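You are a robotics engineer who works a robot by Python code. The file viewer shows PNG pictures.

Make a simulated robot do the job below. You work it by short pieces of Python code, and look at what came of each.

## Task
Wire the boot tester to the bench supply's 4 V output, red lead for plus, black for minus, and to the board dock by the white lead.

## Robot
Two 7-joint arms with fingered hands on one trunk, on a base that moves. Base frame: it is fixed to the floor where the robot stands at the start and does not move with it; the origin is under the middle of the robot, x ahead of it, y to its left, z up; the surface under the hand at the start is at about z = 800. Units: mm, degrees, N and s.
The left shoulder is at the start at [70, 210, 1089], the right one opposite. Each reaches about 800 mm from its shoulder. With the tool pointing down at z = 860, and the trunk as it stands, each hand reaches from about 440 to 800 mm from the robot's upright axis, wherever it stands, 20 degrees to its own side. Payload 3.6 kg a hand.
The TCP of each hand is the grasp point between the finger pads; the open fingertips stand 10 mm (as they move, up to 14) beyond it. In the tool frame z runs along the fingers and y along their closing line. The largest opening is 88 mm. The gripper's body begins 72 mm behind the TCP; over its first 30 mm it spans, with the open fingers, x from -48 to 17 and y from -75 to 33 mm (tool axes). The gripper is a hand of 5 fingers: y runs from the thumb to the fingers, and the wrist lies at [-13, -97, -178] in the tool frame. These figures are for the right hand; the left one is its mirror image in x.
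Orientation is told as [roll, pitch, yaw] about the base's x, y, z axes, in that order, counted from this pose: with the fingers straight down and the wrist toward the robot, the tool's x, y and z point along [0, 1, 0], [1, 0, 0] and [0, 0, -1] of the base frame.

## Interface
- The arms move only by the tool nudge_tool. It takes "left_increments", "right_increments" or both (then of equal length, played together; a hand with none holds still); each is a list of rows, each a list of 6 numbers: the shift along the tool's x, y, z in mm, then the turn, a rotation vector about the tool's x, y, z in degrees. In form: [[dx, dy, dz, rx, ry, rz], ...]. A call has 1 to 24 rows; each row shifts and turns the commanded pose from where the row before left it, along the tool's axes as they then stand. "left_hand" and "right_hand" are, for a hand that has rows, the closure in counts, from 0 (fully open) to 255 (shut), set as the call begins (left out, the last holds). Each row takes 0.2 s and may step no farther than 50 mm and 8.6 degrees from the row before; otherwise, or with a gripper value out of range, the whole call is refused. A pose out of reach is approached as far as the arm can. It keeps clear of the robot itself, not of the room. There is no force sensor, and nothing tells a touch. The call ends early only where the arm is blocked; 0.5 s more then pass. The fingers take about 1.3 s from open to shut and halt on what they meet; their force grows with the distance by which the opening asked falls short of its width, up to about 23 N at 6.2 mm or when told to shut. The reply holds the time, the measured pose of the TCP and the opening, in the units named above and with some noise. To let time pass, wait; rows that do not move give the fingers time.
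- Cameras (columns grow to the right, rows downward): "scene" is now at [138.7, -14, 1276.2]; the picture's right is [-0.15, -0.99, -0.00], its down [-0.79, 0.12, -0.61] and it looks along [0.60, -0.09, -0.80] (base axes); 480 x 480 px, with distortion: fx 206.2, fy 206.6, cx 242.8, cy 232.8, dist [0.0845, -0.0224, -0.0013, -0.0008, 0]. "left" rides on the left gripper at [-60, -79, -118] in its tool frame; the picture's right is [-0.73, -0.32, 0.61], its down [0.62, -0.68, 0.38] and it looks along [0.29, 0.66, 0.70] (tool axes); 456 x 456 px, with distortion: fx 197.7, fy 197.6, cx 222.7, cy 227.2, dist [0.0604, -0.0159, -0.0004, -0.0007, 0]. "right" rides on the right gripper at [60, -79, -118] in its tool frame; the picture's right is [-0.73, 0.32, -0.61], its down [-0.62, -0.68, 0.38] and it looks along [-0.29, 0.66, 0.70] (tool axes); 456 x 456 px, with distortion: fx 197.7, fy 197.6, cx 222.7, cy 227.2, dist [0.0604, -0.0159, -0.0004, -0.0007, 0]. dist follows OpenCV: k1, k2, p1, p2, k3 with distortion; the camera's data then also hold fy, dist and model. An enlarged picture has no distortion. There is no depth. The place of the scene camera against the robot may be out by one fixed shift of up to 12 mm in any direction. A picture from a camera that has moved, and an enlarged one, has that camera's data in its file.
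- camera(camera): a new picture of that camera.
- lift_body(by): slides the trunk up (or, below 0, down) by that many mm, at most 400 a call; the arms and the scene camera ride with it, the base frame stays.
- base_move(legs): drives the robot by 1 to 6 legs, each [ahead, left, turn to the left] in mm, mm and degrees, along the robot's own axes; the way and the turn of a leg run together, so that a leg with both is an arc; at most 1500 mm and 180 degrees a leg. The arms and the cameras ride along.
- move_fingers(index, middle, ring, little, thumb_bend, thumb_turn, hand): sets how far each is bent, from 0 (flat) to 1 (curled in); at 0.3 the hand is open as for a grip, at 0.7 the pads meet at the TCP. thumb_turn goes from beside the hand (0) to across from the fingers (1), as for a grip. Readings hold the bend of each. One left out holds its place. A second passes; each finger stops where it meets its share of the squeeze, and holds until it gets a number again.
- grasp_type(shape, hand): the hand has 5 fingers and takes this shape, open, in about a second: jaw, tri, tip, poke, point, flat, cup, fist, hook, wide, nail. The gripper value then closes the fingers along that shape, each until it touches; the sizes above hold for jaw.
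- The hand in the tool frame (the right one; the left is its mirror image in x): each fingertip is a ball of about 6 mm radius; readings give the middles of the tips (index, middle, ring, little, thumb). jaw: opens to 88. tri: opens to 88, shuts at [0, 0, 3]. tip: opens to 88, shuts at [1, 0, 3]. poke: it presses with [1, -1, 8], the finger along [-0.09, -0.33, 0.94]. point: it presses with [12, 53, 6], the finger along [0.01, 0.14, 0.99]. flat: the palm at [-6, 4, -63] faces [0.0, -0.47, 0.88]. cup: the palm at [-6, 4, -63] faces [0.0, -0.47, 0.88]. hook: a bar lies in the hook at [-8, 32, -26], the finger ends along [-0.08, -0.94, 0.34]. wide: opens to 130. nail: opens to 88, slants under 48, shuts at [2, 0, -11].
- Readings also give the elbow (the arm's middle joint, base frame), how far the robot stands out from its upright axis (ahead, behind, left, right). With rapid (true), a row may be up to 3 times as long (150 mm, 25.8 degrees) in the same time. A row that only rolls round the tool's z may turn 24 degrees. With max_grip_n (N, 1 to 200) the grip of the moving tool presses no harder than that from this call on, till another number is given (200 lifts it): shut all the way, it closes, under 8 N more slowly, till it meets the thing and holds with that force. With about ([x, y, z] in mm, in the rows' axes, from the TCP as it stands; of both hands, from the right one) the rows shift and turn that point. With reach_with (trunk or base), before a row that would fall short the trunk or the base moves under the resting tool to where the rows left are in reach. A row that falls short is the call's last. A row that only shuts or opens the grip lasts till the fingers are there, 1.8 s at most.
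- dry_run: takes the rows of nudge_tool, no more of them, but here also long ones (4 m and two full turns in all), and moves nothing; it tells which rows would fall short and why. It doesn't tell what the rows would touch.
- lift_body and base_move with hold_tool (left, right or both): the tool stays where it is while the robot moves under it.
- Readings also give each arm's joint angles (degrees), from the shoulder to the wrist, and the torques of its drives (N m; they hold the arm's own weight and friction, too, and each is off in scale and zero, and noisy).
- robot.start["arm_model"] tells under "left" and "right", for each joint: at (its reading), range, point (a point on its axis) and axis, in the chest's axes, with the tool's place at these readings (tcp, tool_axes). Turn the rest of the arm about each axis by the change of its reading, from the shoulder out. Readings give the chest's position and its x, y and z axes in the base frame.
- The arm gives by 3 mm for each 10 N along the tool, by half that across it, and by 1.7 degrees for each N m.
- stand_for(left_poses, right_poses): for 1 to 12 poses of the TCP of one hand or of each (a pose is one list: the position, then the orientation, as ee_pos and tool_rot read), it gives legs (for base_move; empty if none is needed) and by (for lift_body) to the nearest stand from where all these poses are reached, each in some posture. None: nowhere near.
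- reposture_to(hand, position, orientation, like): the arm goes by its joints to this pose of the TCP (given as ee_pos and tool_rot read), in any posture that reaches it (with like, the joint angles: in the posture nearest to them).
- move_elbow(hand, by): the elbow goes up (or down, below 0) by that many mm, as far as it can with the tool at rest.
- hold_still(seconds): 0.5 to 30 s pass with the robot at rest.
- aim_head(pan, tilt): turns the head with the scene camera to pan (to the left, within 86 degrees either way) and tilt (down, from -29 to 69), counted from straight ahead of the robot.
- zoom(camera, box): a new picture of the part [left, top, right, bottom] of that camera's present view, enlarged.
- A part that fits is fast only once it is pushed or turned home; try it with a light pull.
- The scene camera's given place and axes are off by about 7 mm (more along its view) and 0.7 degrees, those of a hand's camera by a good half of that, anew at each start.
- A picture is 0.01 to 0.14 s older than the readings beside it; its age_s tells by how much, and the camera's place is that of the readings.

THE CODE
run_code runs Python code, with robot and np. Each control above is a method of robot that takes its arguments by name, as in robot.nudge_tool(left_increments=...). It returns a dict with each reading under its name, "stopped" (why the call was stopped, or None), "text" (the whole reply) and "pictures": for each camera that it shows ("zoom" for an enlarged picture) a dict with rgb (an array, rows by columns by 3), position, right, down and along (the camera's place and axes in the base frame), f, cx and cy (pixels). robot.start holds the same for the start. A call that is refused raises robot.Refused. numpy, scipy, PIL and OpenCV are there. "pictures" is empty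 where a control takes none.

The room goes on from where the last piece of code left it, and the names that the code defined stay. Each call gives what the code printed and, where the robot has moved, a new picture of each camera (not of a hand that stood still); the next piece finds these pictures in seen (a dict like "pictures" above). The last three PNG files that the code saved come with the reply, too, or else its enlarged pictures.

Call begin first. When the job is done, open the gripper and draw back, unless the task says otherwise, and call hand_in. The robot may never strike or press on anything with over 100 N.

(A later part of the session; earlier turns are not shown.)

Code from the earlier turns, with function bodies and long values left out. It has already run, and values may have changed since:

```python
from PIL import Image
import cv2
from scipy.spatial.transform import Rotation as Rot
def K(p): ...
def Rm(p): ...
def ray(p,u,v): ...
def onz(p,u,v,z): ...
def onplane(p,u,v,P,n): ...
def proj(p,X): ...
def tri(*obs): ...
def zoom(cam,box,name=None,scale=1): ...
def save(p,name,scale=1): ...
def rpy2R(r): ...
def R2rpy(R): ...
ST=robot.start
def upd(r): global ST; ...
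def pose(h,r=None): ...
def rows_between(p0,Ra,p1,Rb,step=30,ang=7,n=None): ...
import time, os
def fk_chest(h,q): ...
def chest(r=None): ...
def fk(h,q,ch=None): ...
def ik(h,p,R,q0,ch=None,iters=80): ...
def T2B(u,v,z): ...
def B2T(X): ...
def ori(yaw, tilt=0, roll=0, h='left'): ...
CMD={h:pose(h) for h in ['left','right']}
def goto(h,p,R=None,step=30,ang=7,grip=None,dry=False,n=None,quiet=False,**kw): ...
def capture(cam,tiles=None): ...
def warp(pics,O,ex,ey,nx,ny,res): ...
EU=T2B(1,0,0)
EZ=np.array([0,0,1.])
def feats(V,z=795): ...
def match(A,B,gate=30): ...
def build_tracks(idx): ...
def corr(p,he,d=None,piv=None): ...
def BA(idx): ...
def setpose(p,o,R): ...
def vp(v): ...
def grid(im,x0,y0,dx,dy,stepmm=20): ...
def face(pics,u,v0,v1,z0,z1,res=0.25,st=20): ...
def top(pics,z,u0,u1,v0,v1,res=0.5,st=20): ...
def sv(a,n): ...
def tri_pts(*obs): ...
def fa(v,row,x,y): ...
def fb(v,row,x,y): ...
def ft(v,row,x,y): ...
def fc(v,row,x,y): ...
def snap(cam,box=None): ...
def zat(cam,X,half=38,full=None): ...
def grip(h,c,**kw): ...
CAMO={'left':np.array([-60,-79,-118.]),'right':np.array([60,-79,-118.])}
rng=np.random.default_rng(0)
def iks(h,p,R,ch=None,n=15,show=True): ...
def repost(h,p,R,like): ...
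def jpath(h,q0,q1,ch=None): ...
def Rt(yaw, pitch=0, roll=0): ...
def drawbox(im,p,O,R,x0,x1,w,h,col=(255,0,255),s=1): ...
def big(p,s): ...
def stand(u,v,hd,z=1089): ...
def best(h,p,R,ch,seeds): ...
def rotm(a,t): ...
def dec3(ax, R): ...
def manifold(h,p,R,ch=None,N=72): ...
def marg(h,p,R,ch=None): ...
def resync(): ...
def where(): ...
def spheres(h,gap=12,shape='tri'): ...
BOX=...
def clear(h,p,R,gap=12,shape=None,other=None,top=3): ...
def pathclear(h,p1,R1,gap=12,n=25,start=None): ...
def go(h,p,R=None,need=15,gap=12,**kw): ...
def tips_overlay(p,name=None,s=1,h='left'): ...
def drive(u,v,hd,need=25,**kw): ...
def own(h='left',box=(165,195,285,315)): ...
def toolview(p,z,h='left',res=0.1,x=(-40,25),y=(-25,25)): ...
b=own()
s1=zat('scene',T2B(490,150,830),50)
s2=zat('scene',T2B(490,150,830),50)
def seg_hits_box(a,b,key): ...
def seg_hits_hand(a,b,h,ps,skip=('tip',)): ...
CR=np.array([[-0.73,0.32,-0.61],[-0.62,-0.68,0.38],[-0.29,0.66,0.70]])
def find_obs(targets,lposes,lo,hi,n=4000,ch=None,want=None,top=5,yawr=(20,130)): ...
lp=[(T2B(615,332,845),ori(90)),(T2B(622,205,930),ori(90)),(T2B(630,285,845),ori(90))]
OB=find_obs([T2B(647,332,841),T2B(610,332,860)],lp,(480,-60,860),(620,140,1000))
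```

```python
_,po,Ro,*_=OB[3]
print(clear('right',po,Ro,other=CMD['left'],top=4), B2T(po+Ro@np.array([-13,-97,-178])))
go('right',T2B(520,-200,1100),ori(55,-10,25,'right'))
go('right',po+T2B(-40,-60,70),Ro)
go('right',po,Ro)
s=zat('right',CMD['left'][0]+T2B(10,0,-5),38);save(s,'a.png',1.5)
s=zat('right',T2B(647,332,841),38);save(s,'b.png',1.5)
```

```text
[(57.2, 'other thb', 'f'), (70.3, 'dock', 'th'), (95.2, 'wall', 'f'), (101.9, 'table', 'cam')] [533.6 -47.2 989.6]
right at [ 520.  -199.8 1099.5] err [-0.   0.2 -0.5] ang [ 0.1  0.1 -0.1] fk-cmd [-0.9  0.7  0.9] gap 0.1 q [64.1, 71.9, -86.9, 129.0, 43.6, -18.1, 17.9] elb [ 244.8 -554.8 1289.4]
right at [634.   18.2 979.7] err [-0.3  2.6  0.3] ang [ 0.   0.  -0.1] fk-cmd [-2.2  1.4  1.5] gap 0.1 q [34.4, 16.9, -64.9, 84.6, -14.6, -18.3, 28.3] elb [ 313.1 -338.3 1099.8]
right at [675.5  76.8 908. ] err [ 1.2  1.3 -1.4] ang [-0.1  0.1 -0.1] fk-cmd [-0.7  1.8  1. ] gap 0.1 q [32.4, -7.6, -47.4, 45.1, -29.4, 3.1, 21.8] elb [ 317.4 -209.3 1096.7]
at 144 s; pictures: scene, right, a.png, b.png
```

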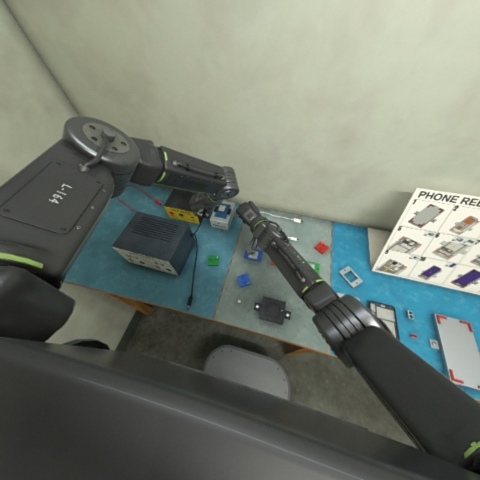

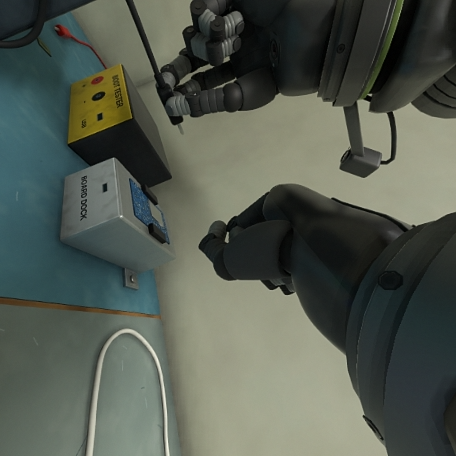

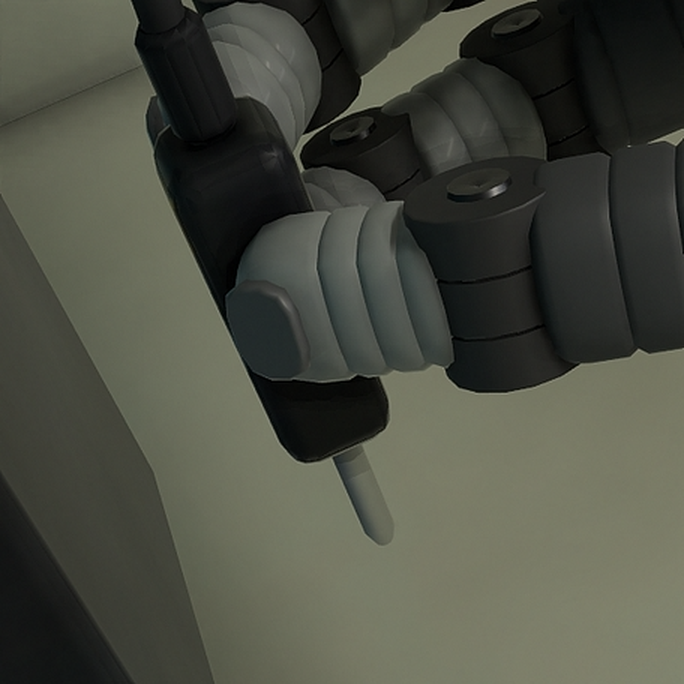

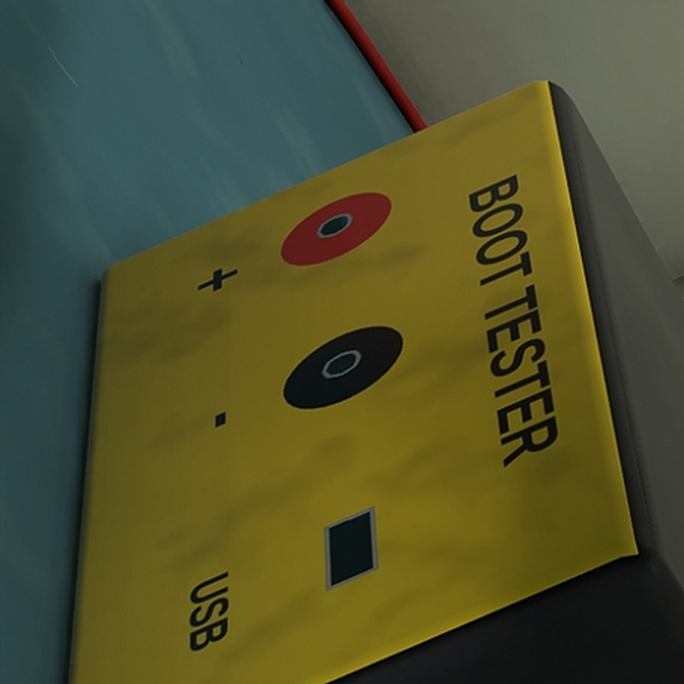

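```python
def planeview(p,O,ex,ey,xr,yr,res=0.1,st=5):
    # image right = ex increasing, image down = ey increasing
    sx=np.sign(xr[1]-xr[0]);sy=np.sign(yr[1]-yr[0])
    im,m=warp([p],O+ex*xr[0]+ey*yr[0],ex*sx,ey*sy,int(abs(xr[1]-xr[0])/res),int(abs(yr[1]-yr[0])/res),res)
    im=np.clip((im/255.)**0.7*255,0,255).astype(np.uint8)
    return grid(im,xr[0],yr[0],res*sx,res*sy,st)
INH={}
def inhand(name='a.png',z0=5,y0=0,xr=(20,-40),res=0.1):
    tp,R=pose('left');a=zat('left',tp+R@np.array([-12,0,z0]),38);b=zat('right',tp+R@np.array([-12,0,z0]),38)
    A=planeview(a,tp+R[:,2]*z0,R[:,0],R[:,1],xr,(18,-18),res);B=planeview(b,tp+R[:,1]*y0,R[:,0],R[:,2],xr,(-13,23),res)
    sv(np.vstack([A,B]),name);INH.update(oa=R.T@(a['position']-tp),ob=R.T@(b['position']-tp),z0=z0,y0=y0,xr=xr,res=res,H=A.shape[0],a=a,b=b,tp=tp,R=R)
def inh(pa,pb):
    I=INH;r=I['res']
    A=np.array([I['xr'][0]-pa[0]*r,18-pa[1]*r,I['z0']]);B=np.array([I['xr'][0]-pb[0]*r,I['y0'],-13+(pb[1]-I['H'])*r])
    return tri_pts((I['oa'],A),(I['ob'],B))
inhand()
```

```text
at 144 s; pictures: a.png
```

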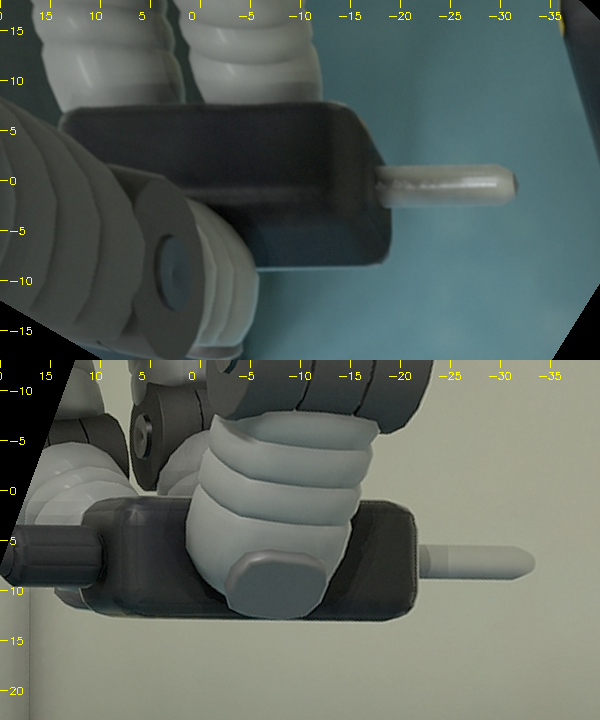

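```python
t,e=inh((517,184),(534,563));b,e2=inh((385,186),(400,562));print(t,e,b,e2)
PL=dict(tip=np.array([-31.8,1.0,7.1]),yaw=0.6,pitch=0.4,roll=0)
def plugR(PL):
    # plug axes (x along pin, y left, z up) in the left tool frame; yaw>0: pin toward +y tool; pitch>0: pin toward +z tool
    return np.array([[-1,0,0],[0,1,0],[0,0,-1.]]).T@Rot.from_euler('ZYX',[PL['yaw'],PL['pitch'],PL['roll']],degrees=True).as_matrix()
def tippose(u,v,z,yaw=0,pitch=0,roll=0):
    # pitch>0 nose down; roll>0: top leans to the right
    R=Rt(yaw,pitch,roll)@plugR(PL).T;return T2B(u,v,z)-R@PL['tip'],R
for u,z,pt in [(655,920,8),(645,900,10),(645,870,10),(645,841,10),(645,841,6),(647.8,841,4),(651,841,1),(661.8,841,0)]:
    p,R=tippose(u,332,z,0,pt);print(u,z,pt,B2T(p),clear('left',p,R,10,other=CMD['right']),marg('left',p,R))
```

```text
[-32.2  -0.2   6.7] [1.1 1.1] [-18.8  -0.3   6.6] [1. 1.]
655 920 8 [624.4 331.3 931.2] [(42.9, 'supply', 'tip'), (45.1, 'tester', 'tip'), (65.2, 'wall', 'cam')] 11
645 900 10 [614.8 331.3 912.3] [(26.9, 'supply', 'ring'), (32.8, 'tester', 'tip'), (70.7, 'wall', 'cam')] 12
645 870 10 [614.8 331.3 882.3] [(7.9, 'supply', 'lit'), (19.0, 'tester', 'f'), (70.7, 'wall', 'cam')] 14
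645 841 10 [614.8 331.3 853.3] [(7.6, 'supply', 'lit'), (10.9, 'tester', 'f'), (44.0, 'table', 'tip')] 17
645 841 6 [614.  331.3 851.2] [(3.7, 'supply', 'lit'), (13.5, 'tester', 'f'), (42.4, 'table', 'tip')] 15
647.8 841 4 [616.5 331.3 850.1] [(4.6, 'supply', 'lit'), (12.0, 'tester', 'f'), (41.6, 'table', 'tip')] 15
651 841 1 [619.3 331.3 848.4] [(3.7, 'supply', 'palm'), (10.8, 'tester', 'f'), (40.3, 'table', 'tip')] 17
661.8 841 0 [629.9 331.3 847.9] [(0.6, 'tester', 'f'), (13.0, 'supply', 'palm'), (39.8, 'table', 'tip')] 17
at 144 s; pictures: none, as the robot has not moved
```

```python
PL['tip']=np.array([-32,0.3,6.8])
def tipgo(u,v,z,yaw=0,pitch=0,roll=0,need=1,step=10,ang=3,**kw):
    p,R=tippose(u,v,z,yaw,pitch,roll);return go('left',p,R,need=need,gap=10,step=step,ang=ang,**kw)
def side(v,u0=560,u1=665,z0=800,z1=935,res=0.2,half=50,c=None,st=10):
    p=zat('right',T2B((u0+u1)/2,v,(z0+z1)/2) if c is None else T2B(*c),half)
    return planeview(p,T2B(0,v,0),EU,EZ,(u0,u1),(z1,z0),res,st),p
tipgo(655,280,910,0,8,need=10,step=15)
tipgo(650,332,905,0,10,need=10)
tipgo(644,332,870,0,10)
im,p=side(332,half=60);sv(im,'a.png')
```

```text
left at [623.6 282.7 918.9] err [-0.6  2.6 -2.1] ang [-0.1 -0.1 -0.1] fk-cmd [-2.5  4.  -0.6] gap 9.9 q [80.5, 28.0, -126.6, 58.9, 76.1, -77.6, 128.7] elb [ 412.2  272.2 1276.9]
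left at [619.1 332.7 916.3] err [-0.5  0.7 -0.7] ang [ 0.1 -0.2  0.2] fk-cmd [-2.1  2.5 -1.1] gap 3.0 q [79.2, 31.0, -127.3, 54.1, 76.8, -75.1, 121.7] elb [ 406.2  283.2 1274.8]
left at [613.2 331.  879.3] err [-0.4 -1.  -2.7] ang [ 0.1 -0.2  0.2] fk-cmd [-2.8  1.5 -2.1] gap 4.6 q [73.5, 28.3, -126.2, 47.8, 76.3, -72.1, 121.2] elb [ 402.4  273.1 1247. ]
at 150 s; pictures: scene, left, a.png
```

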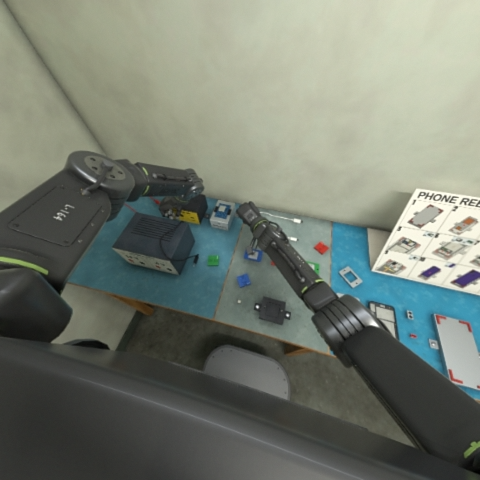

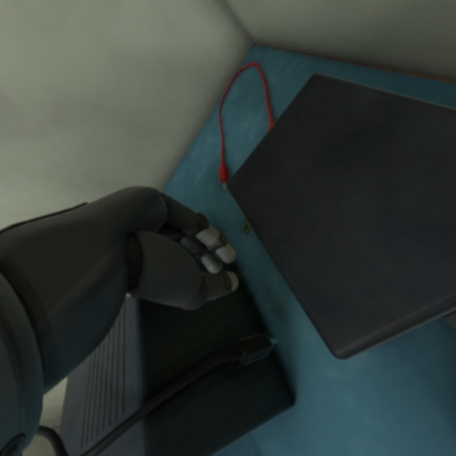

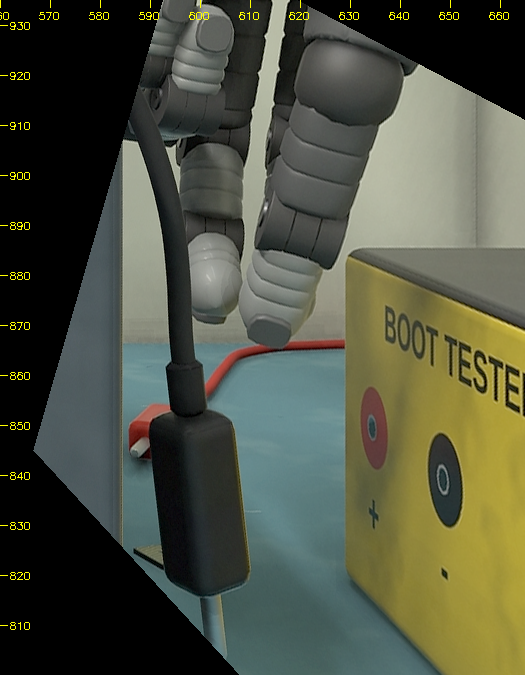

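```python
s=zat('scene',T2B(480,250,860),55);save(s,'a.png',1.5)
tipgo(655,332,960,0,8)
s=zat('scene',T2B(480,250,860),55);save(s,'b.png',1.5)
save(snap('right'),'c.png')
```

```text
left at [625.1 332.4 968.9] err [ 0.9  0.4 -2.1] ang [-0.   0.   0.1] fk-cmd [-1.9  0.8 -1.6] gap 5.1 q [88.5, 35.8, -129.0, 65.2, 76.8, -78.6, 124.3] elb [ 400.   306.  1312.5]
at 153 s; pictures: scene, left, a.png, b.png, c.png
```

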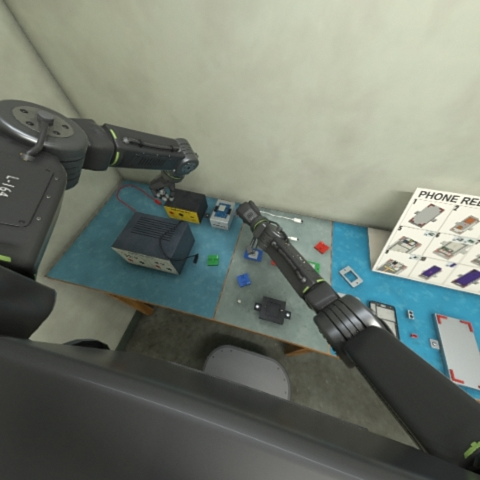

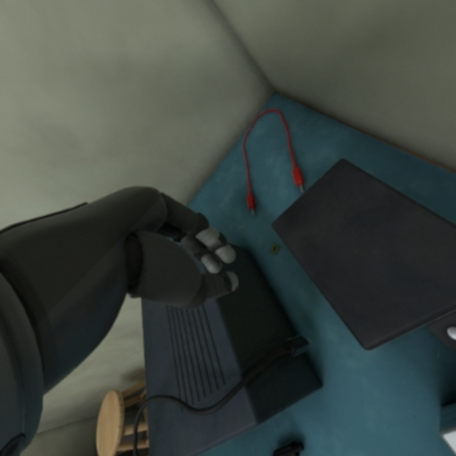

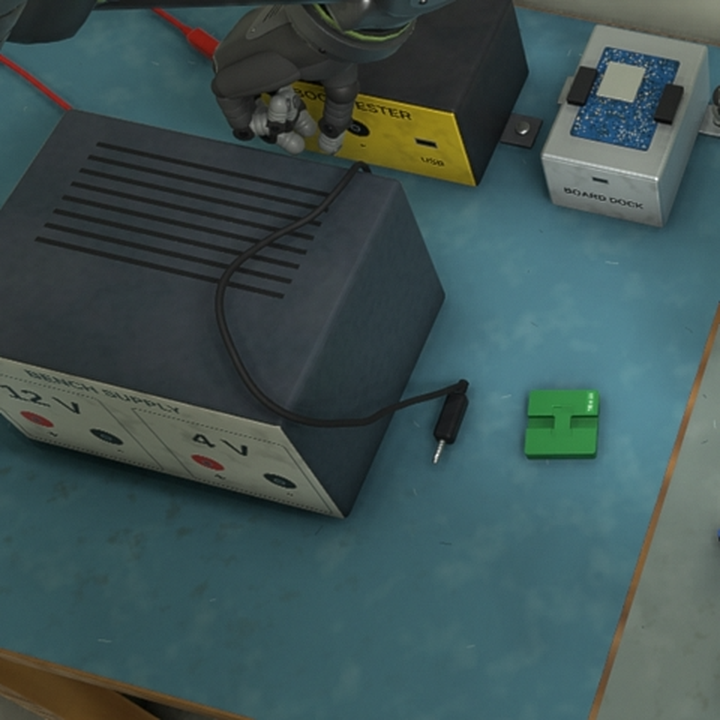

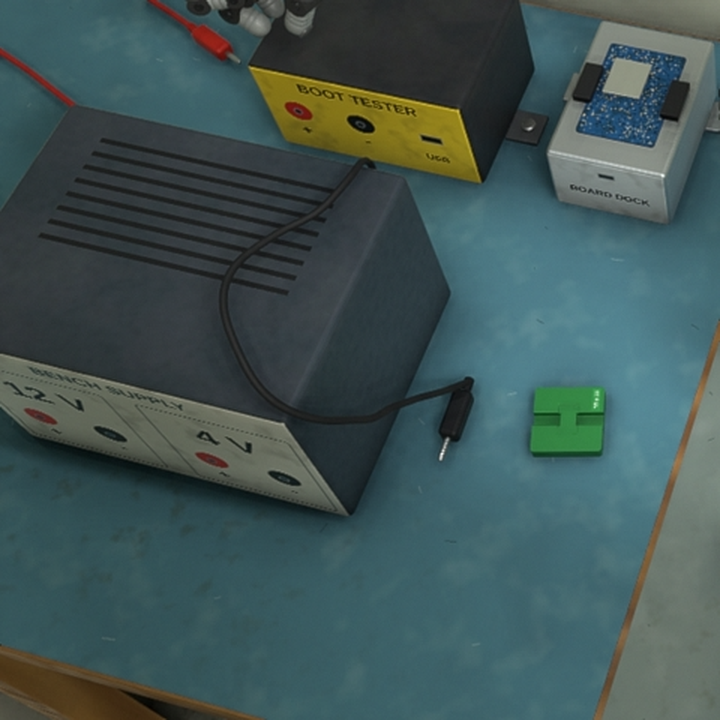

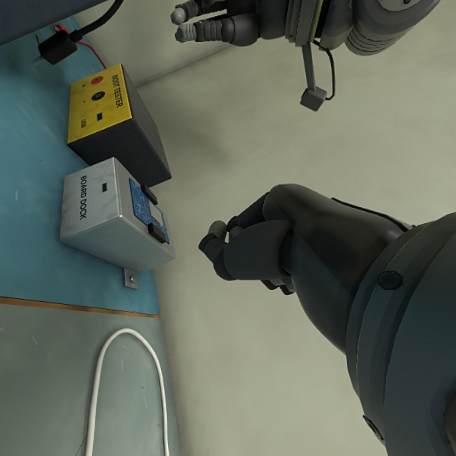

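```python
fs=sorted(os.listdir('.'));print(len(fs),fs[-45:])
im=Image.open([f for f in fs if f.endswith('right.png')][-1]);print(im.info)
```

```text
10 ['.link', '.mark', '.new', '.shown', 'a.png', 'b.png', 'c.png', 'now.json', 'pics', 'printed.txt']
Traceback (most recent call last):
  File "code52", line 3, in <module>
    im=Image.open([f for f in fs if f.endswith('right.png')][-1]);print(im.info)
                  ~~~~~~~~~~~~~~~~~~~~~~~~~~~~~~~~~~~~~~~~~~^^^^
IndexError: list index out of range
at 153 s; pictures: none, as the robot has not moved
```

```python
fs=sorted(os.listdir('pics'));print(len(fs),fs[-40:])
```

```text
646 ['344_left.json', '344_left.png', '344_right.json', '344_right.png', '344_scene.json', '344_scene.png', '345_left.json', '345_left.png', '346_zoom.json', '346_zoom.png', '347_right.json', '347_right.png', '348_zoom.json', '348_zoom.png', '355_right.json', '355_right.png', '356_zoom.json', '356_zoom.png', '357_left.json', '357_left.png', '357_right.json', '357_right.png', '357_scene.json', '357_scene.png', '358_scene.json', '358_scene.png', '359_zoom.json', '359_zoom.png', '362_scene.json', '362_scene.png', '363_zoom.json', '363_zoom.png', '364_right.json', '364_right.png', '365_left.json', '365_left.png', '365_right.json', '365_right.png', '365_scene.json', '365_scene.png']
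at 153 s; pictures: none, as the robot has not moved
```

```python
print([f for f in fs if f.endswith('png')][-36:-18])
def ld(n,box,s):
    im=Image.open('pics/'+n).convert('RGB').crop(box);a=np.array(im.resize((im.width*s,im.height*s),Image.BICUBIC));return np.clip((a/255.)**0.7*255,0,255).astype(np.uint8)
sv(np.hstack([ld('344_scene.png',(150,190,250,320),5),ld('344_left.png',(110,270,270,440),4)[:650],ld('344_right.png',(0,0,200,216),3)[:648].repeat(1,0)[np.r_[0:648,647,647]]]),'a.png')
sv(np.hstack([ld('357_scene.png',(110,190,230,320),5),ld('365_left.png',(100,296,330,456),4)[np.r_[0:640,[639]*10]]]),'b.png')
```

```text
['319_right.png', '319_scene.png', '322_scene.png', '323_zoom.png', '326_scene.png', '327_zoom.png', '328_left.png', '328_right.png', '328_scene.png', '333_left.png', '333_right.png', '333_scene.png', '340_right.png', '341_zoom.png', '342_right.png', '343_zoom.png', '344_left.png', '344_right.png']
at 153 s; pictures: a.png, b.png
```

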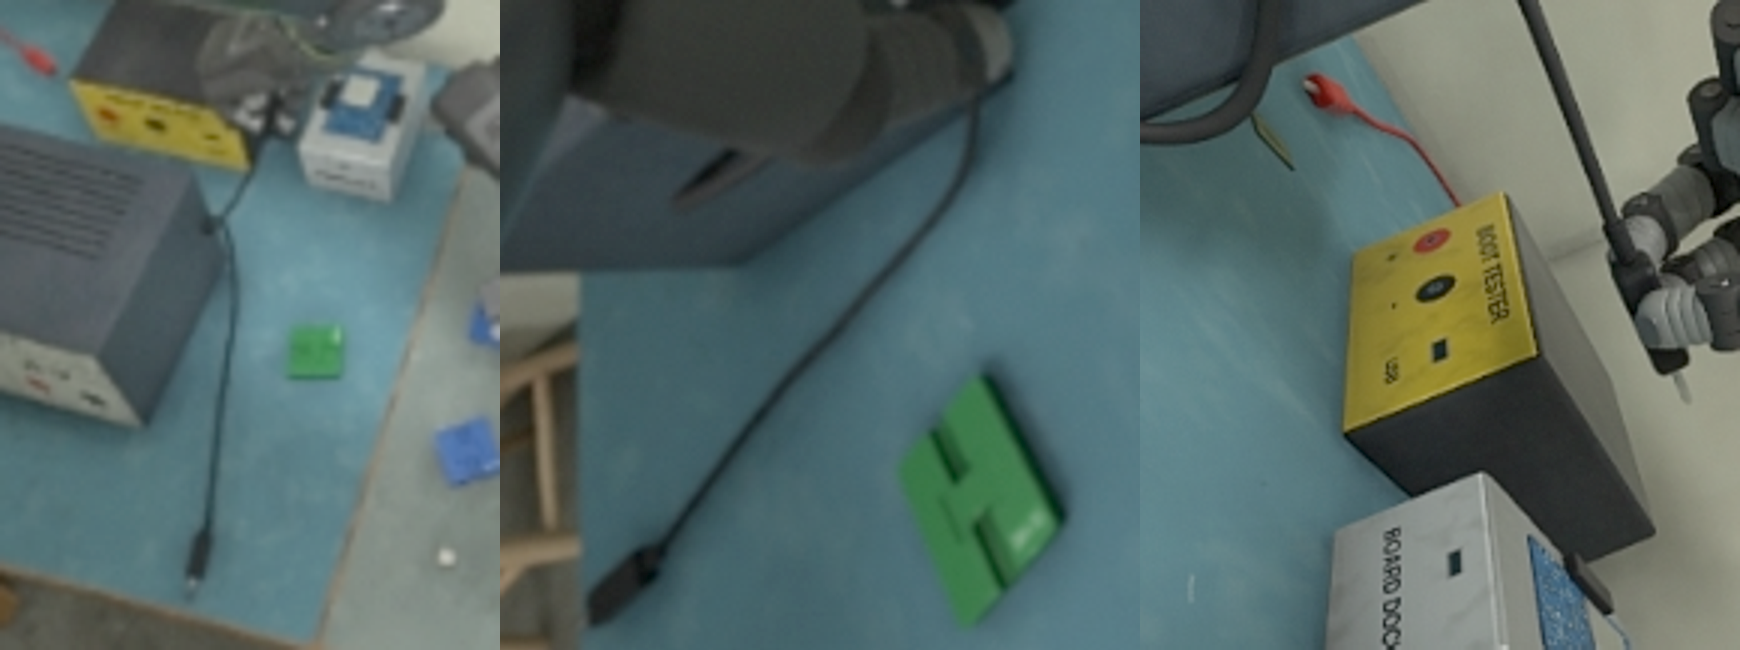

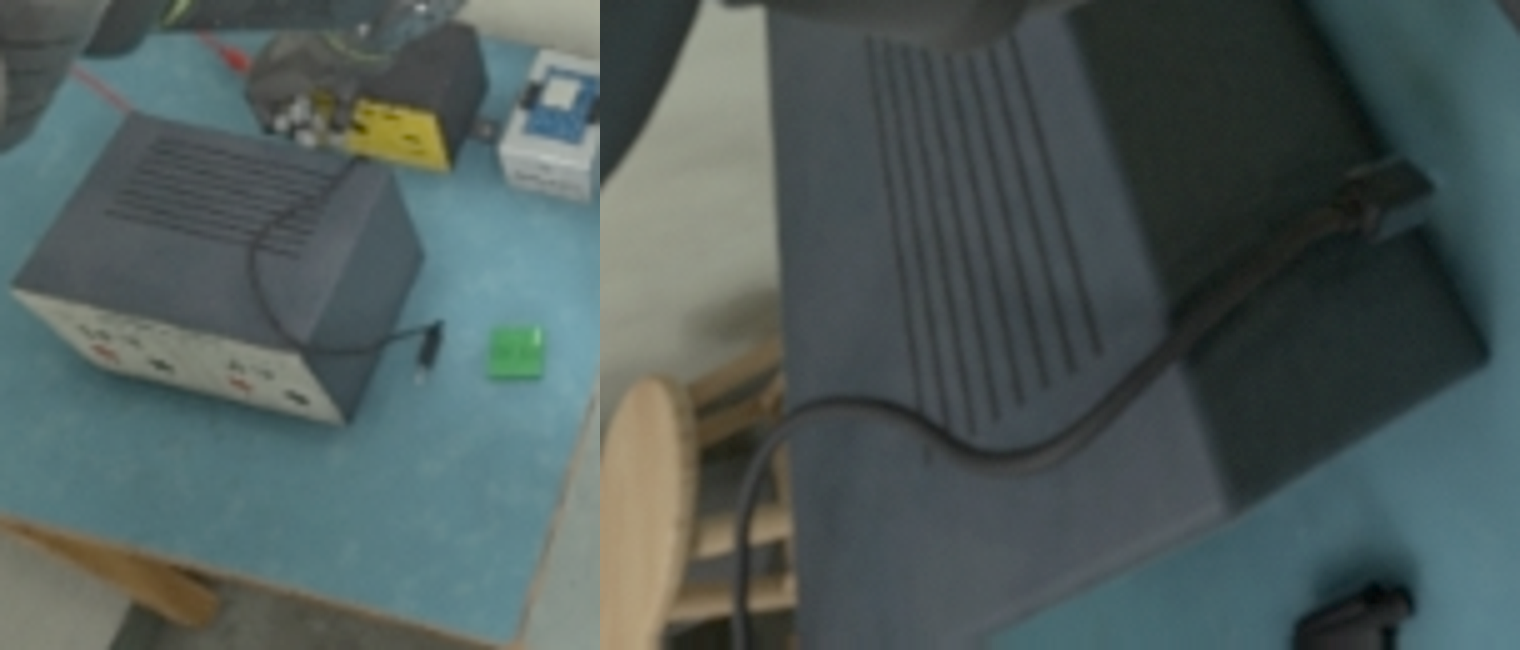

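```python
Ro2=ori(80,-15,35,'right');po2=T2B(470,-30,960)-Ro2@CAMO['right']
print(B2T(po2))
go('right',po2,Ro2)
f=snap('right');pics=[f]+[zat('right',T2B(*c),60) for c in [(560,260,880),(470,250,930),(470,200,840)]]
im,m=warp(pics,T2B(380,250,1010),EU,-EZ,800,650,0.35);im=np.clip((im/255.)**0.6*255,0,255).astype(np.uint8);sv(grid(im,380,1010,.35,-.35,20),'a.png')
```

```text
[563.2  88.  925.9]
right at [564.   89.5 926.1] err [0.8 1.4 0.2] ang [ 0.3 -0.4 -0.2] fk-cmd [0.4 0.3 0.7] gap 0.1 q [50.3, 11.9, -90.9, 66.2, -12.2, 13.9, 47.7] elb [ 369.9 -309.6 1144.2]
at 154 s; pictures: scene, right, a.png
```

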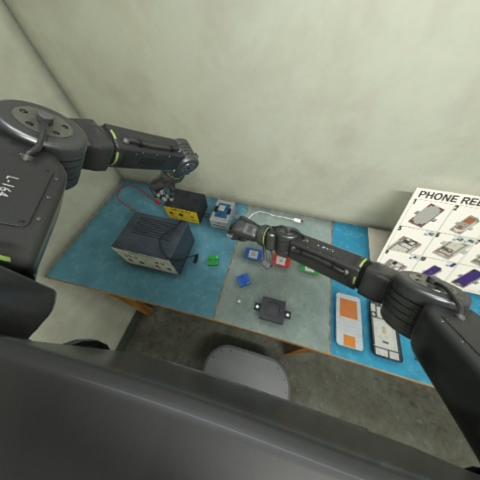

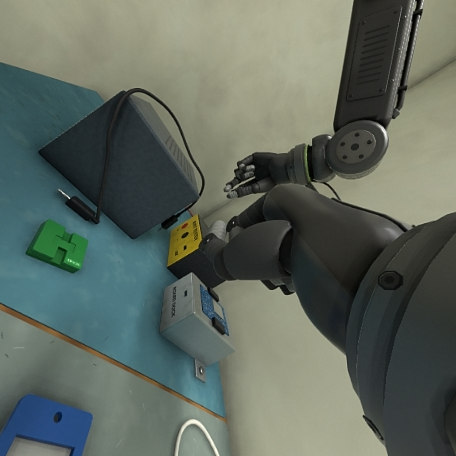

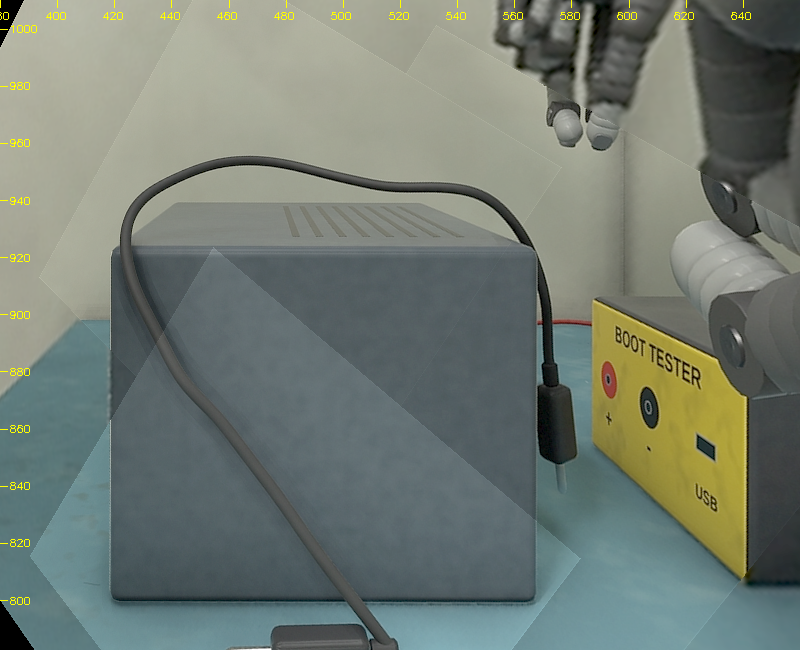

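```python
a=zat('right',T2B(485,195,808),38);b=zat('right',T2B(578,270,870),38)
sv(np.clip((np.hstack([a['rgb'],b['rgb']])/255.)**0.6*255,0,255).astype(np.uint8),'a.png')
s=zat('scene',T2B(485,195,808),40)
sv(np.hstack([top([a],804,440,540,150,250,0.2,10),top([s],804,440,540,150,250,0.2,10)]),'b.png')
```

```text
at 154 s; pictures: a.png, b.png
```

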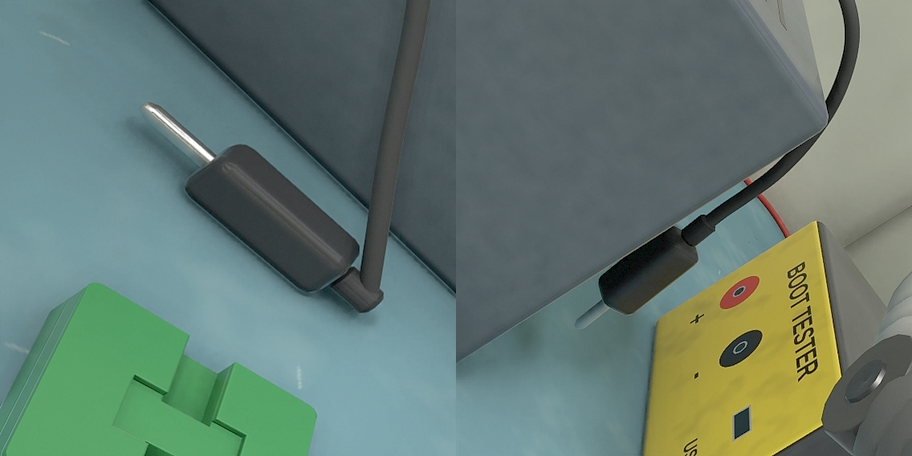

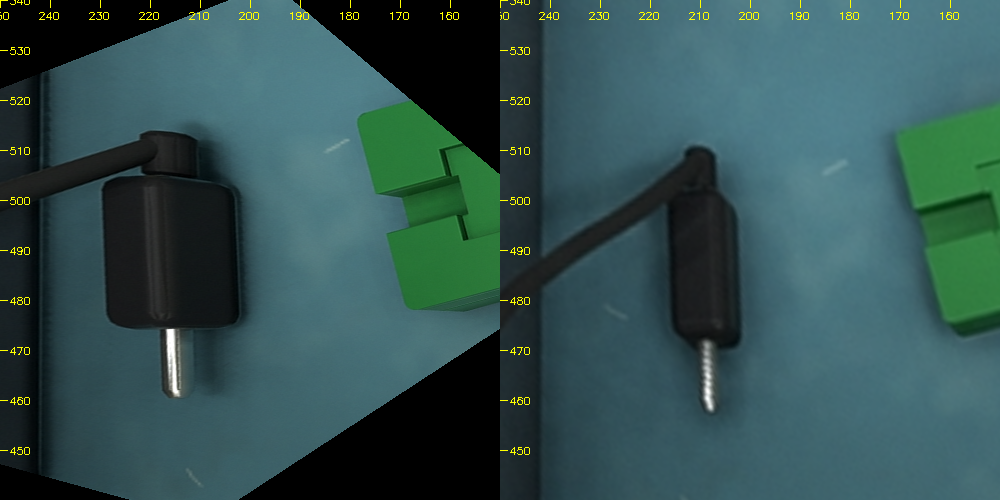

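```python
go('left',T2B(560,300,1000),ori(60),grip=185)
a=zat('left',T2B(520,280,940),70)
b=zat('right',T2B(530,280,940),45)
sv(np.clip((top([a],943,460,600,230,340,0.2,10)/255.)**0.6*255,0,255).astype(np.uint8),'a.png')
sv(planeview(b,T2B(0,285,0),EU,EZ,(470,600),(970,900),0.2,10),'b.png')
```

```text
left at [560.4 300.2 996.3] err [ 0.4  0.2 -3.7] ang [0.  0.1 0.2] fk-cmd [-1.2  1.5 -1.5] gap 22.2 q [100.7, 54.0, -136.8, 106.9, 48.6, -71.8, 130.3] elb [ 337.3  383.  1355.8]
at 156 s; pictures: scene, left, a.png, b.png
```

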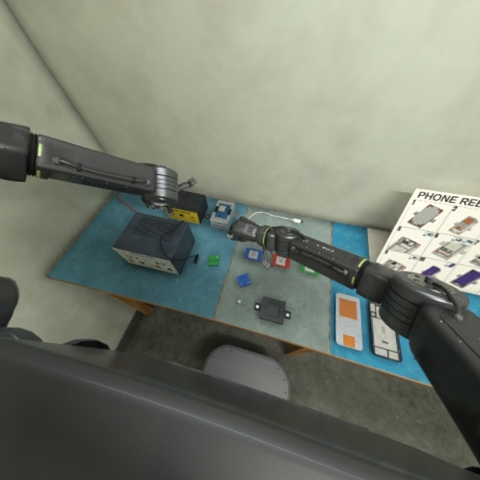

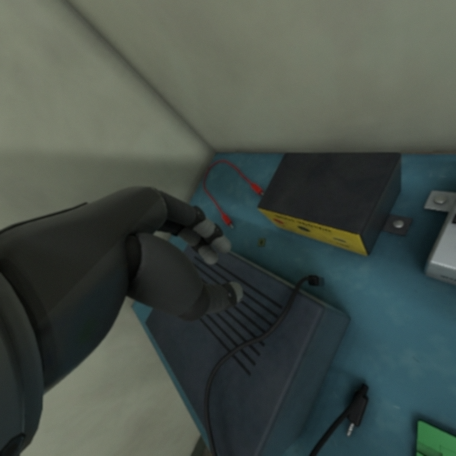

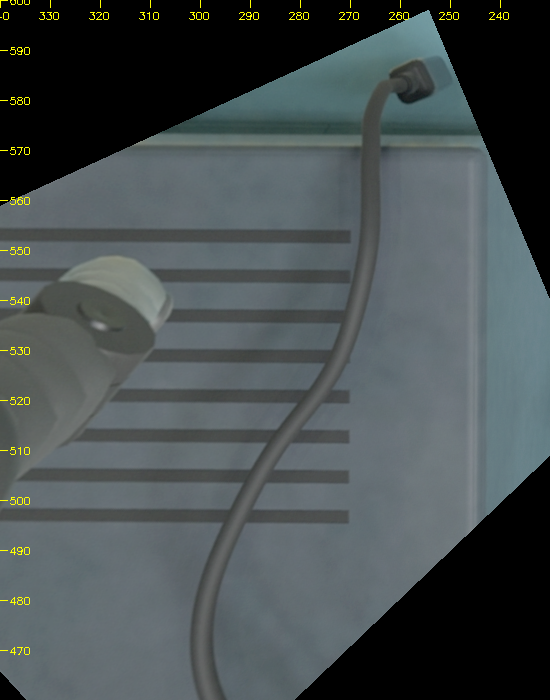

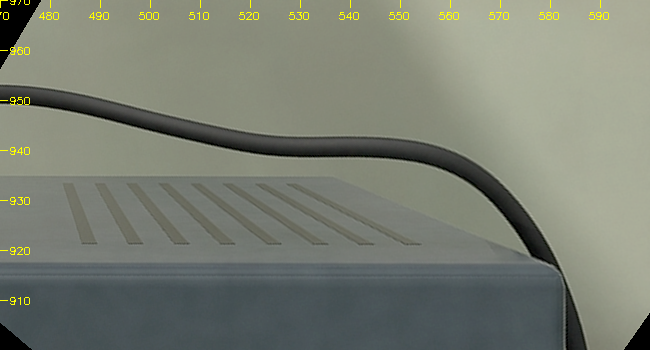

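```python
for p,R in [((540,268,944),ori(72)),((535,270,1000),ori(65,10)),((530,275,1050),ori(60,15)),((450,300,945),ori(70,10))]:print(marg('left',T2B(*p),R),clear('left',T2B(*p),R,22,other=CMD['right'],top=2))
go('left',T2B(539,268,965),ori(72),need=10,step=12)
go('left',T2B(539,268,947),ori(72),need=5,step=8)
a=own();b=zat('right',T2B(540,270,945),38)
sv(np.hstack([toolview(a,3)[:456],b['rgb']]),'a.png')
```

```text
6 [(10.0, 'supply', 'tip'), (85.0, 'other f', 'cam')]
5 [(64.8, 'supply', 'tip'), (141.0, 'other f', 'cam')]
12 [(114.3, 'supply', 'tip'), (172.6, 'other f', 'th')]
5 [(9.8, 'supply', 'tip'), (135.8, 'table', 'tip')]
left at [538.1 268.4 962.5] err [-0.9  0.4 -2.5] ang [-0.2  0.2 -0.1] fk-cmd [-2.   1.7 -0.8] gap 22.2 q [92.7, 47.5, -133.1, 105.3, 52.7, -78.5, 145.3] elb [ 361.6  360.6 1333.7]
left at [538.3 269.3 943.5] err [-0.7  1.3 -3.5] ang [-0.1  0.3 -0.1] fk-cmd [-2.   1.9 -0.4] gap 22.2 q [89.9, 46.3, -132.9, 102.9, 51.6, -77.1, 146.1] elb [ 365.9  353.7 1325.4]
at 159 s; pictures: scene, left, a.png
```

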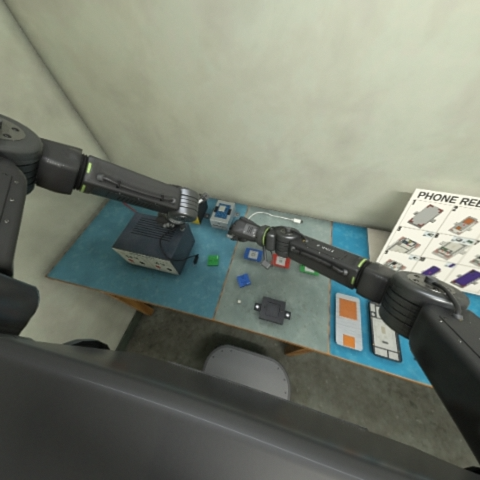

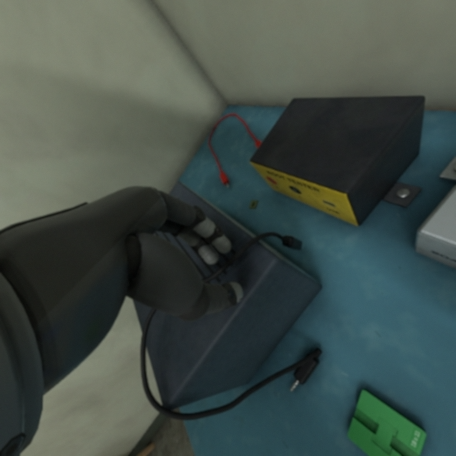

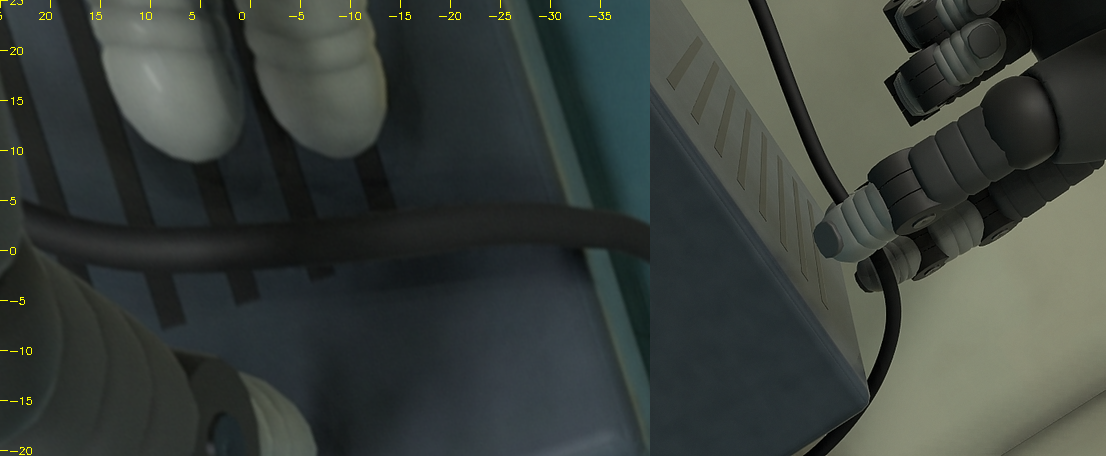

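```python
resync()
grip('left',255,max_grip_n=10)
go('left',T2B(536,270,1000),ori(66,8),need=5,step=10)
b1=zat('right',T2B(560,270,950),70)
go('left',T2B(530,275,1050),ori(62,15),need=5,step=10)
b2=zat('right',T2B(540,270,980),80)
sv(np.hstack([planeview(b,T2B(0,272,0),EU,EZ,(450,620),(1070,870),0.35,20) for b in (b1,b2)]),'a.png')
```

```text
255 gap 0.2 [[-8.7, 4.7, 4.6], [7.1, 3.7, 4.8], [20.4, -5.9, -47.0], [30.4, -6.9, -51.7], [0.2, -5.7, 3.7]] [0.68, 0.7, 0.96, 0.97, 0.7, 1.0]
left at [ 534.6  268.7 1000.3] err [-1.4 -1.3  0.3] ang [ 0.1 -0.4  0.4] fk-cmd [-3.6 -0.9  0.6] gap 0.2 q [97.5, 56.2, -133.7, 116.4, 42.0, -77.9, 146.7] elb [ 325.   390.  1350.7]
left at [ 530.1  274.2 1051.3] err [ 0.1 -0.8  1.3] ang [ 0.1 -0.2  0.2] fk-cmd [-3.5 -0.3  0. ] gap 0.2 q [103.8, 67.2, -132.7, 125.9, 36.3, -77.6, 141.8] elb [ 277.9  420.7 1360.5]
at 164 s; pictures: scene, left, a.png
```

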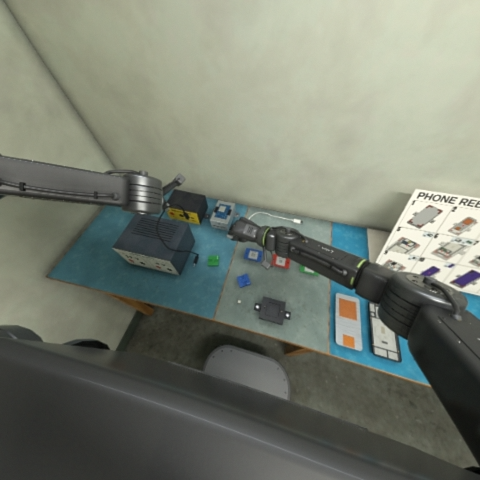

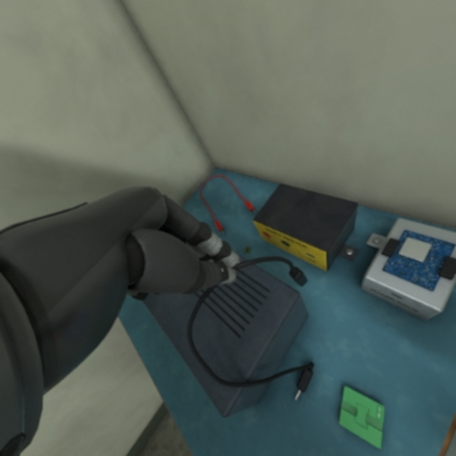

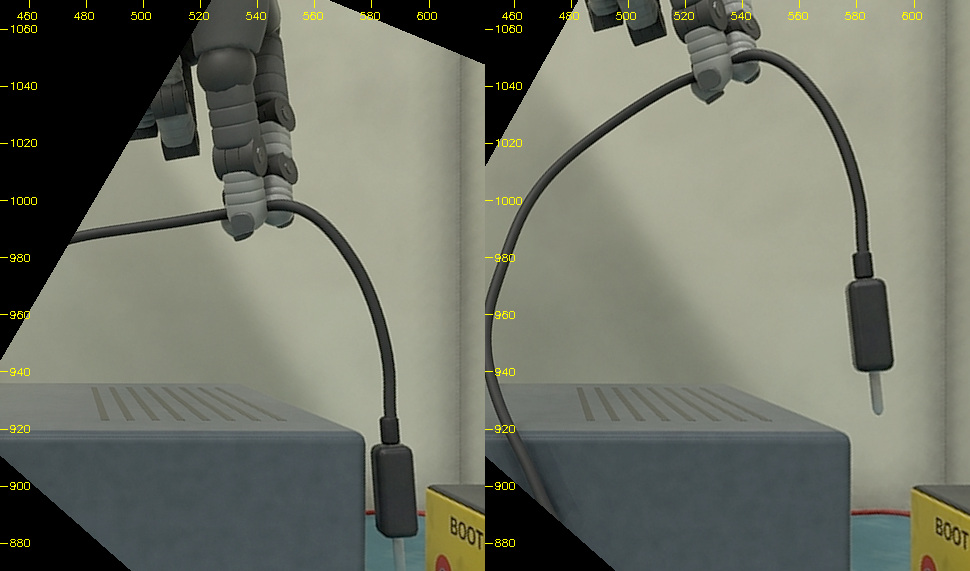

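```python
go('left',T2B(528,277,1062),ori(62,15),need=5,step=10)
go('left',T2B(497,315,1060),ori(65,15),need=5,step=8)
ims=[zat('right',T2B(500,300,980),80)]
go('left',T2B(478,322,1030),ori(67,15),need=5,step=8)
ims.append(zat('right',T2B(500,300,980),80))
go('left',T2B(452,330,990),ori(70,12),need=5,step=8)
ims.append(zat('right',T2B(500,300,980),80))
sv(np.hstack([planeview(b,T2B(0,305,0),EU,EZ,(400,590),(1070,900),0.45,20) for b in ims]),'a.png')
```

```text
left at [ 526.5  275.5 1063.3] err [-1.5 -1.5  1.3] ang [-0.  -0.2  0.2] fk-cmd [-3.5 -0.3  1.2] gap 0.2 q [105.5, 68.6, -132.8, 127.1, 37.1, -78.2, 140.6] elb [ 271.9  423.7 1363.5]
left at [ 496.7  313.8 1061.2] err [-0.3 -1.2  1.2] ang [-0.1 -0.5  0.4] fk-cmd [-2.1 -1.4  1.6] gap 0.2 q [104.4, 80.1, -130.7, 130.8, 33.7, -79.3, 135.4] elb [ 215.8  444.3 1344.4]
left at [ 477.2  320.9 1031.6] err [-0.8 -1.1  1.6] ang [ 0.1 -0.3  0.1] fk-cmd [-2.2 -0.2  3.3] gap 0.2 q [98.7, 81.3, -131.2, 131.1, 28.4, -78.6, 139.6] elb [ 210.4  450.5 1333.1]
left at [450.5 328.6 990.4] err [-1.5 -1.4  0.4] ang [ 0.2 -0.3  0.1] fk-cmd [-2.6 -0.4  2.8] gap 0.2 q [88.1, 79.8, -128.7, 129.2, 24.9, -79.5, 145.2] elb [ 217.   447.3 1321.5]
at 171 s; pictures: scene, left, a.png
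```

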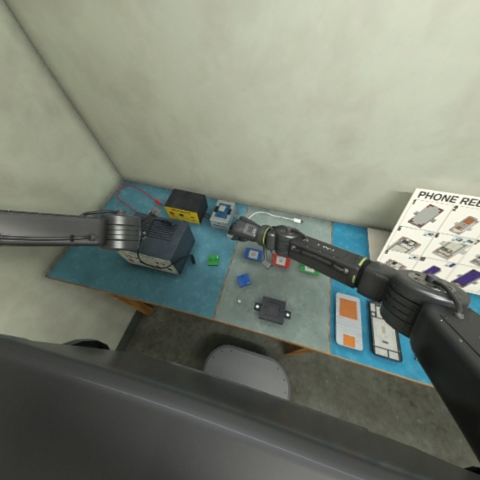

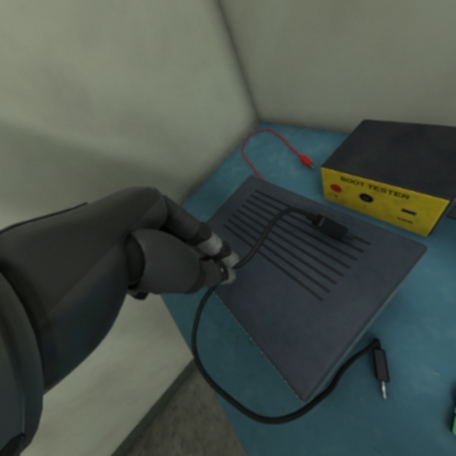

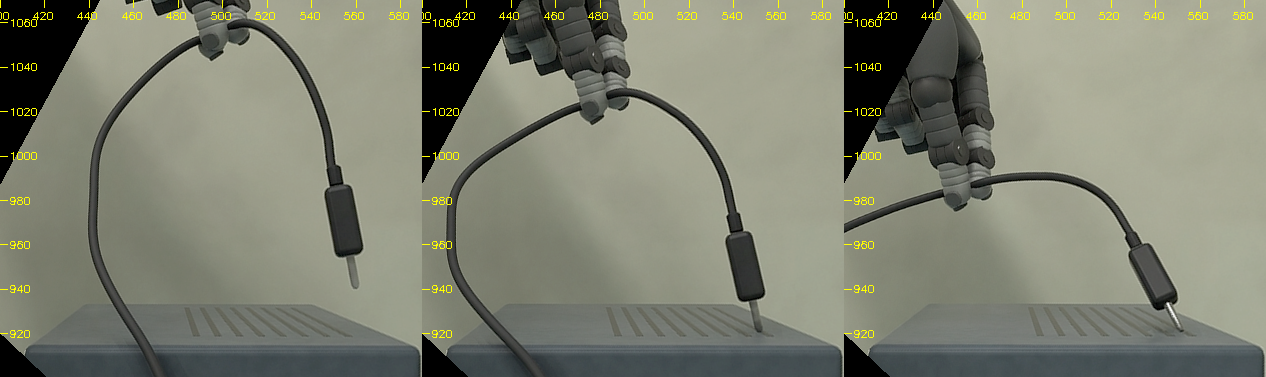

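```python
go('left',T2B(428,334,962),ori(70,6),need=5,step=8)
ims=[zat('right',T2B(500,300,950),70)]
go('left',T2B(412,338,941),ori(70,0),need=3,step=6)
ims.append(zat('right',T2B(500,300,950),70))
sv(np.hstack([planeview(b,T2B(0,305,0),EU,EZ,(380,590),(1000,890),0.4,20) for b in ims]),'a.png')
```

```text
left at [426.9 333.  963.3] err [-1.1 -1.   1.3] ang [-0.2 -0.2  0.1] fk-cmd [-2.6 -0.4  2.6] gap 0.2 q [84.5, 77.4, -130.1, 127.2, 26.1, -80.4, 145.0] elb [ 225.2  445.7 1316.5]
left at [411.9 337.1 941.5] err [-0.1 -0.9  0.5] ang [-0.  -0.3  0.1] fk-cmd [-2.5 -0.2  1.3] gap 0.2 q [81.8, 73.5, -131.4, 123.8, 28.6, -81.2, 144.8] elb [ 243.5  436.8 1312.9]
at 174 s; pictures: scene, left, a.png
```

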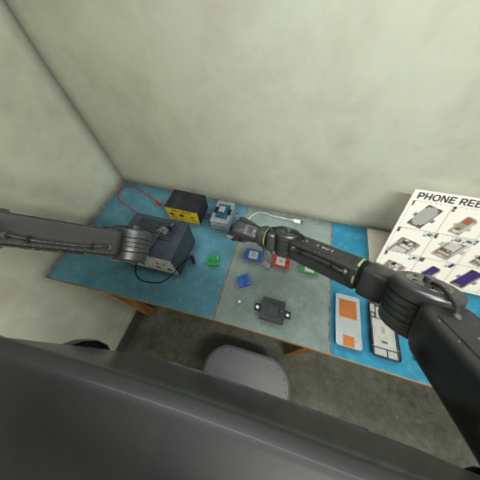

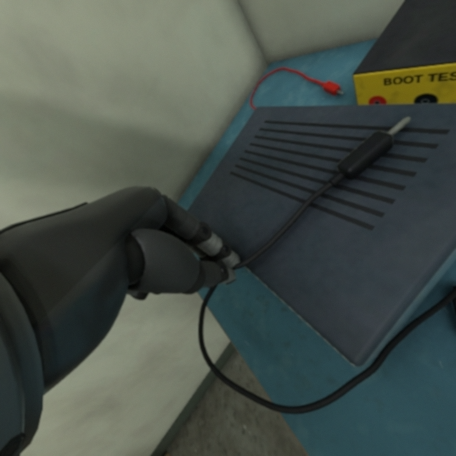

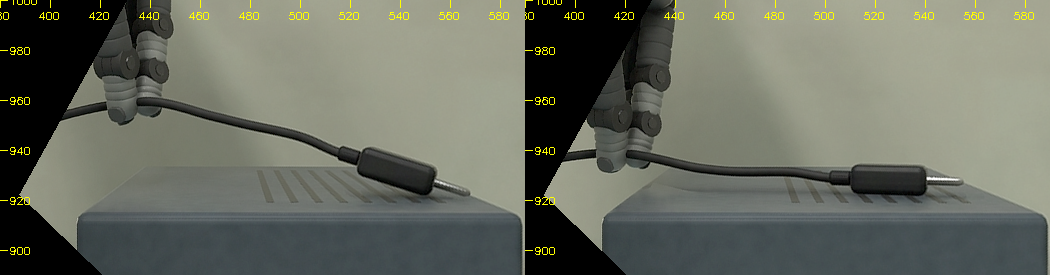

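```python
goto('left',T2B(414,337,938))
grip('left',185)
go('left',T2B(430,335,990),ori(65,0),need=0,step=10)
go('left',T2B(505,305,985),ori(65,0),need=5,step=15)
a=zat('left',T2B(520,297,930),38);b=zat('right',T2B(520,297,930),38)
sv(np.clip((top([a],930,480,560,265,335,0.12,5)/255.)**0.6*255,0,255).astype(np.uint8),'a.png')
sv(planeview(b,T2B(0,297,0),EU,EZ,(480,560),(945,915),0.12,5),'b.png')
```

```text
left at [414.7 335.9 938.6] err [ 0.7 -1.1  0.6] ang [-0.  -0.3  0.1] fk-cmd [-2.5  0.5  1.6] gap 0.2 q [81.4, 72.8, -131.3, 123.1, 28.7, -81.0, 145.1] elb [ 246.7  434.3 1308.1]
185 gap 22.8 [[-7.1, 17.7, 4.3], [8.2, 18.6, 3.4], [20.6, -5.8, -45.8], [31.4, -6.6, -52.0], [1.2, -19.3, 3.2]] [0.58, 0.58, 0.95, 0.97, 0.6, 1.0]
left at [429.4 333.2 992. ] err [-0.6 -1.8  2. ] ang [-0.3 -0.1  0.4] fk-cmd [-2.9 -0.3  1.8] gap 23.3 q [102.0, 75.5, -144.0, 128.6, 33.1, -81.0, 137.2] elb [ 237.6  442.7 1343.7]
left at [504.5 304.3 985.3] err [-0.5 -0.7  0.3] ang [-0.2 -0.   0.4] fk-cmd [-1.   0.2  1. ] gap 23.3 q [96.7, 60.1, -135.6, 115.6, 43.6, -78.2, 138.3] elb [ 313.7  398.5 1344.3]
at 179 s; pictures: scene, left, a.png, b.png
```

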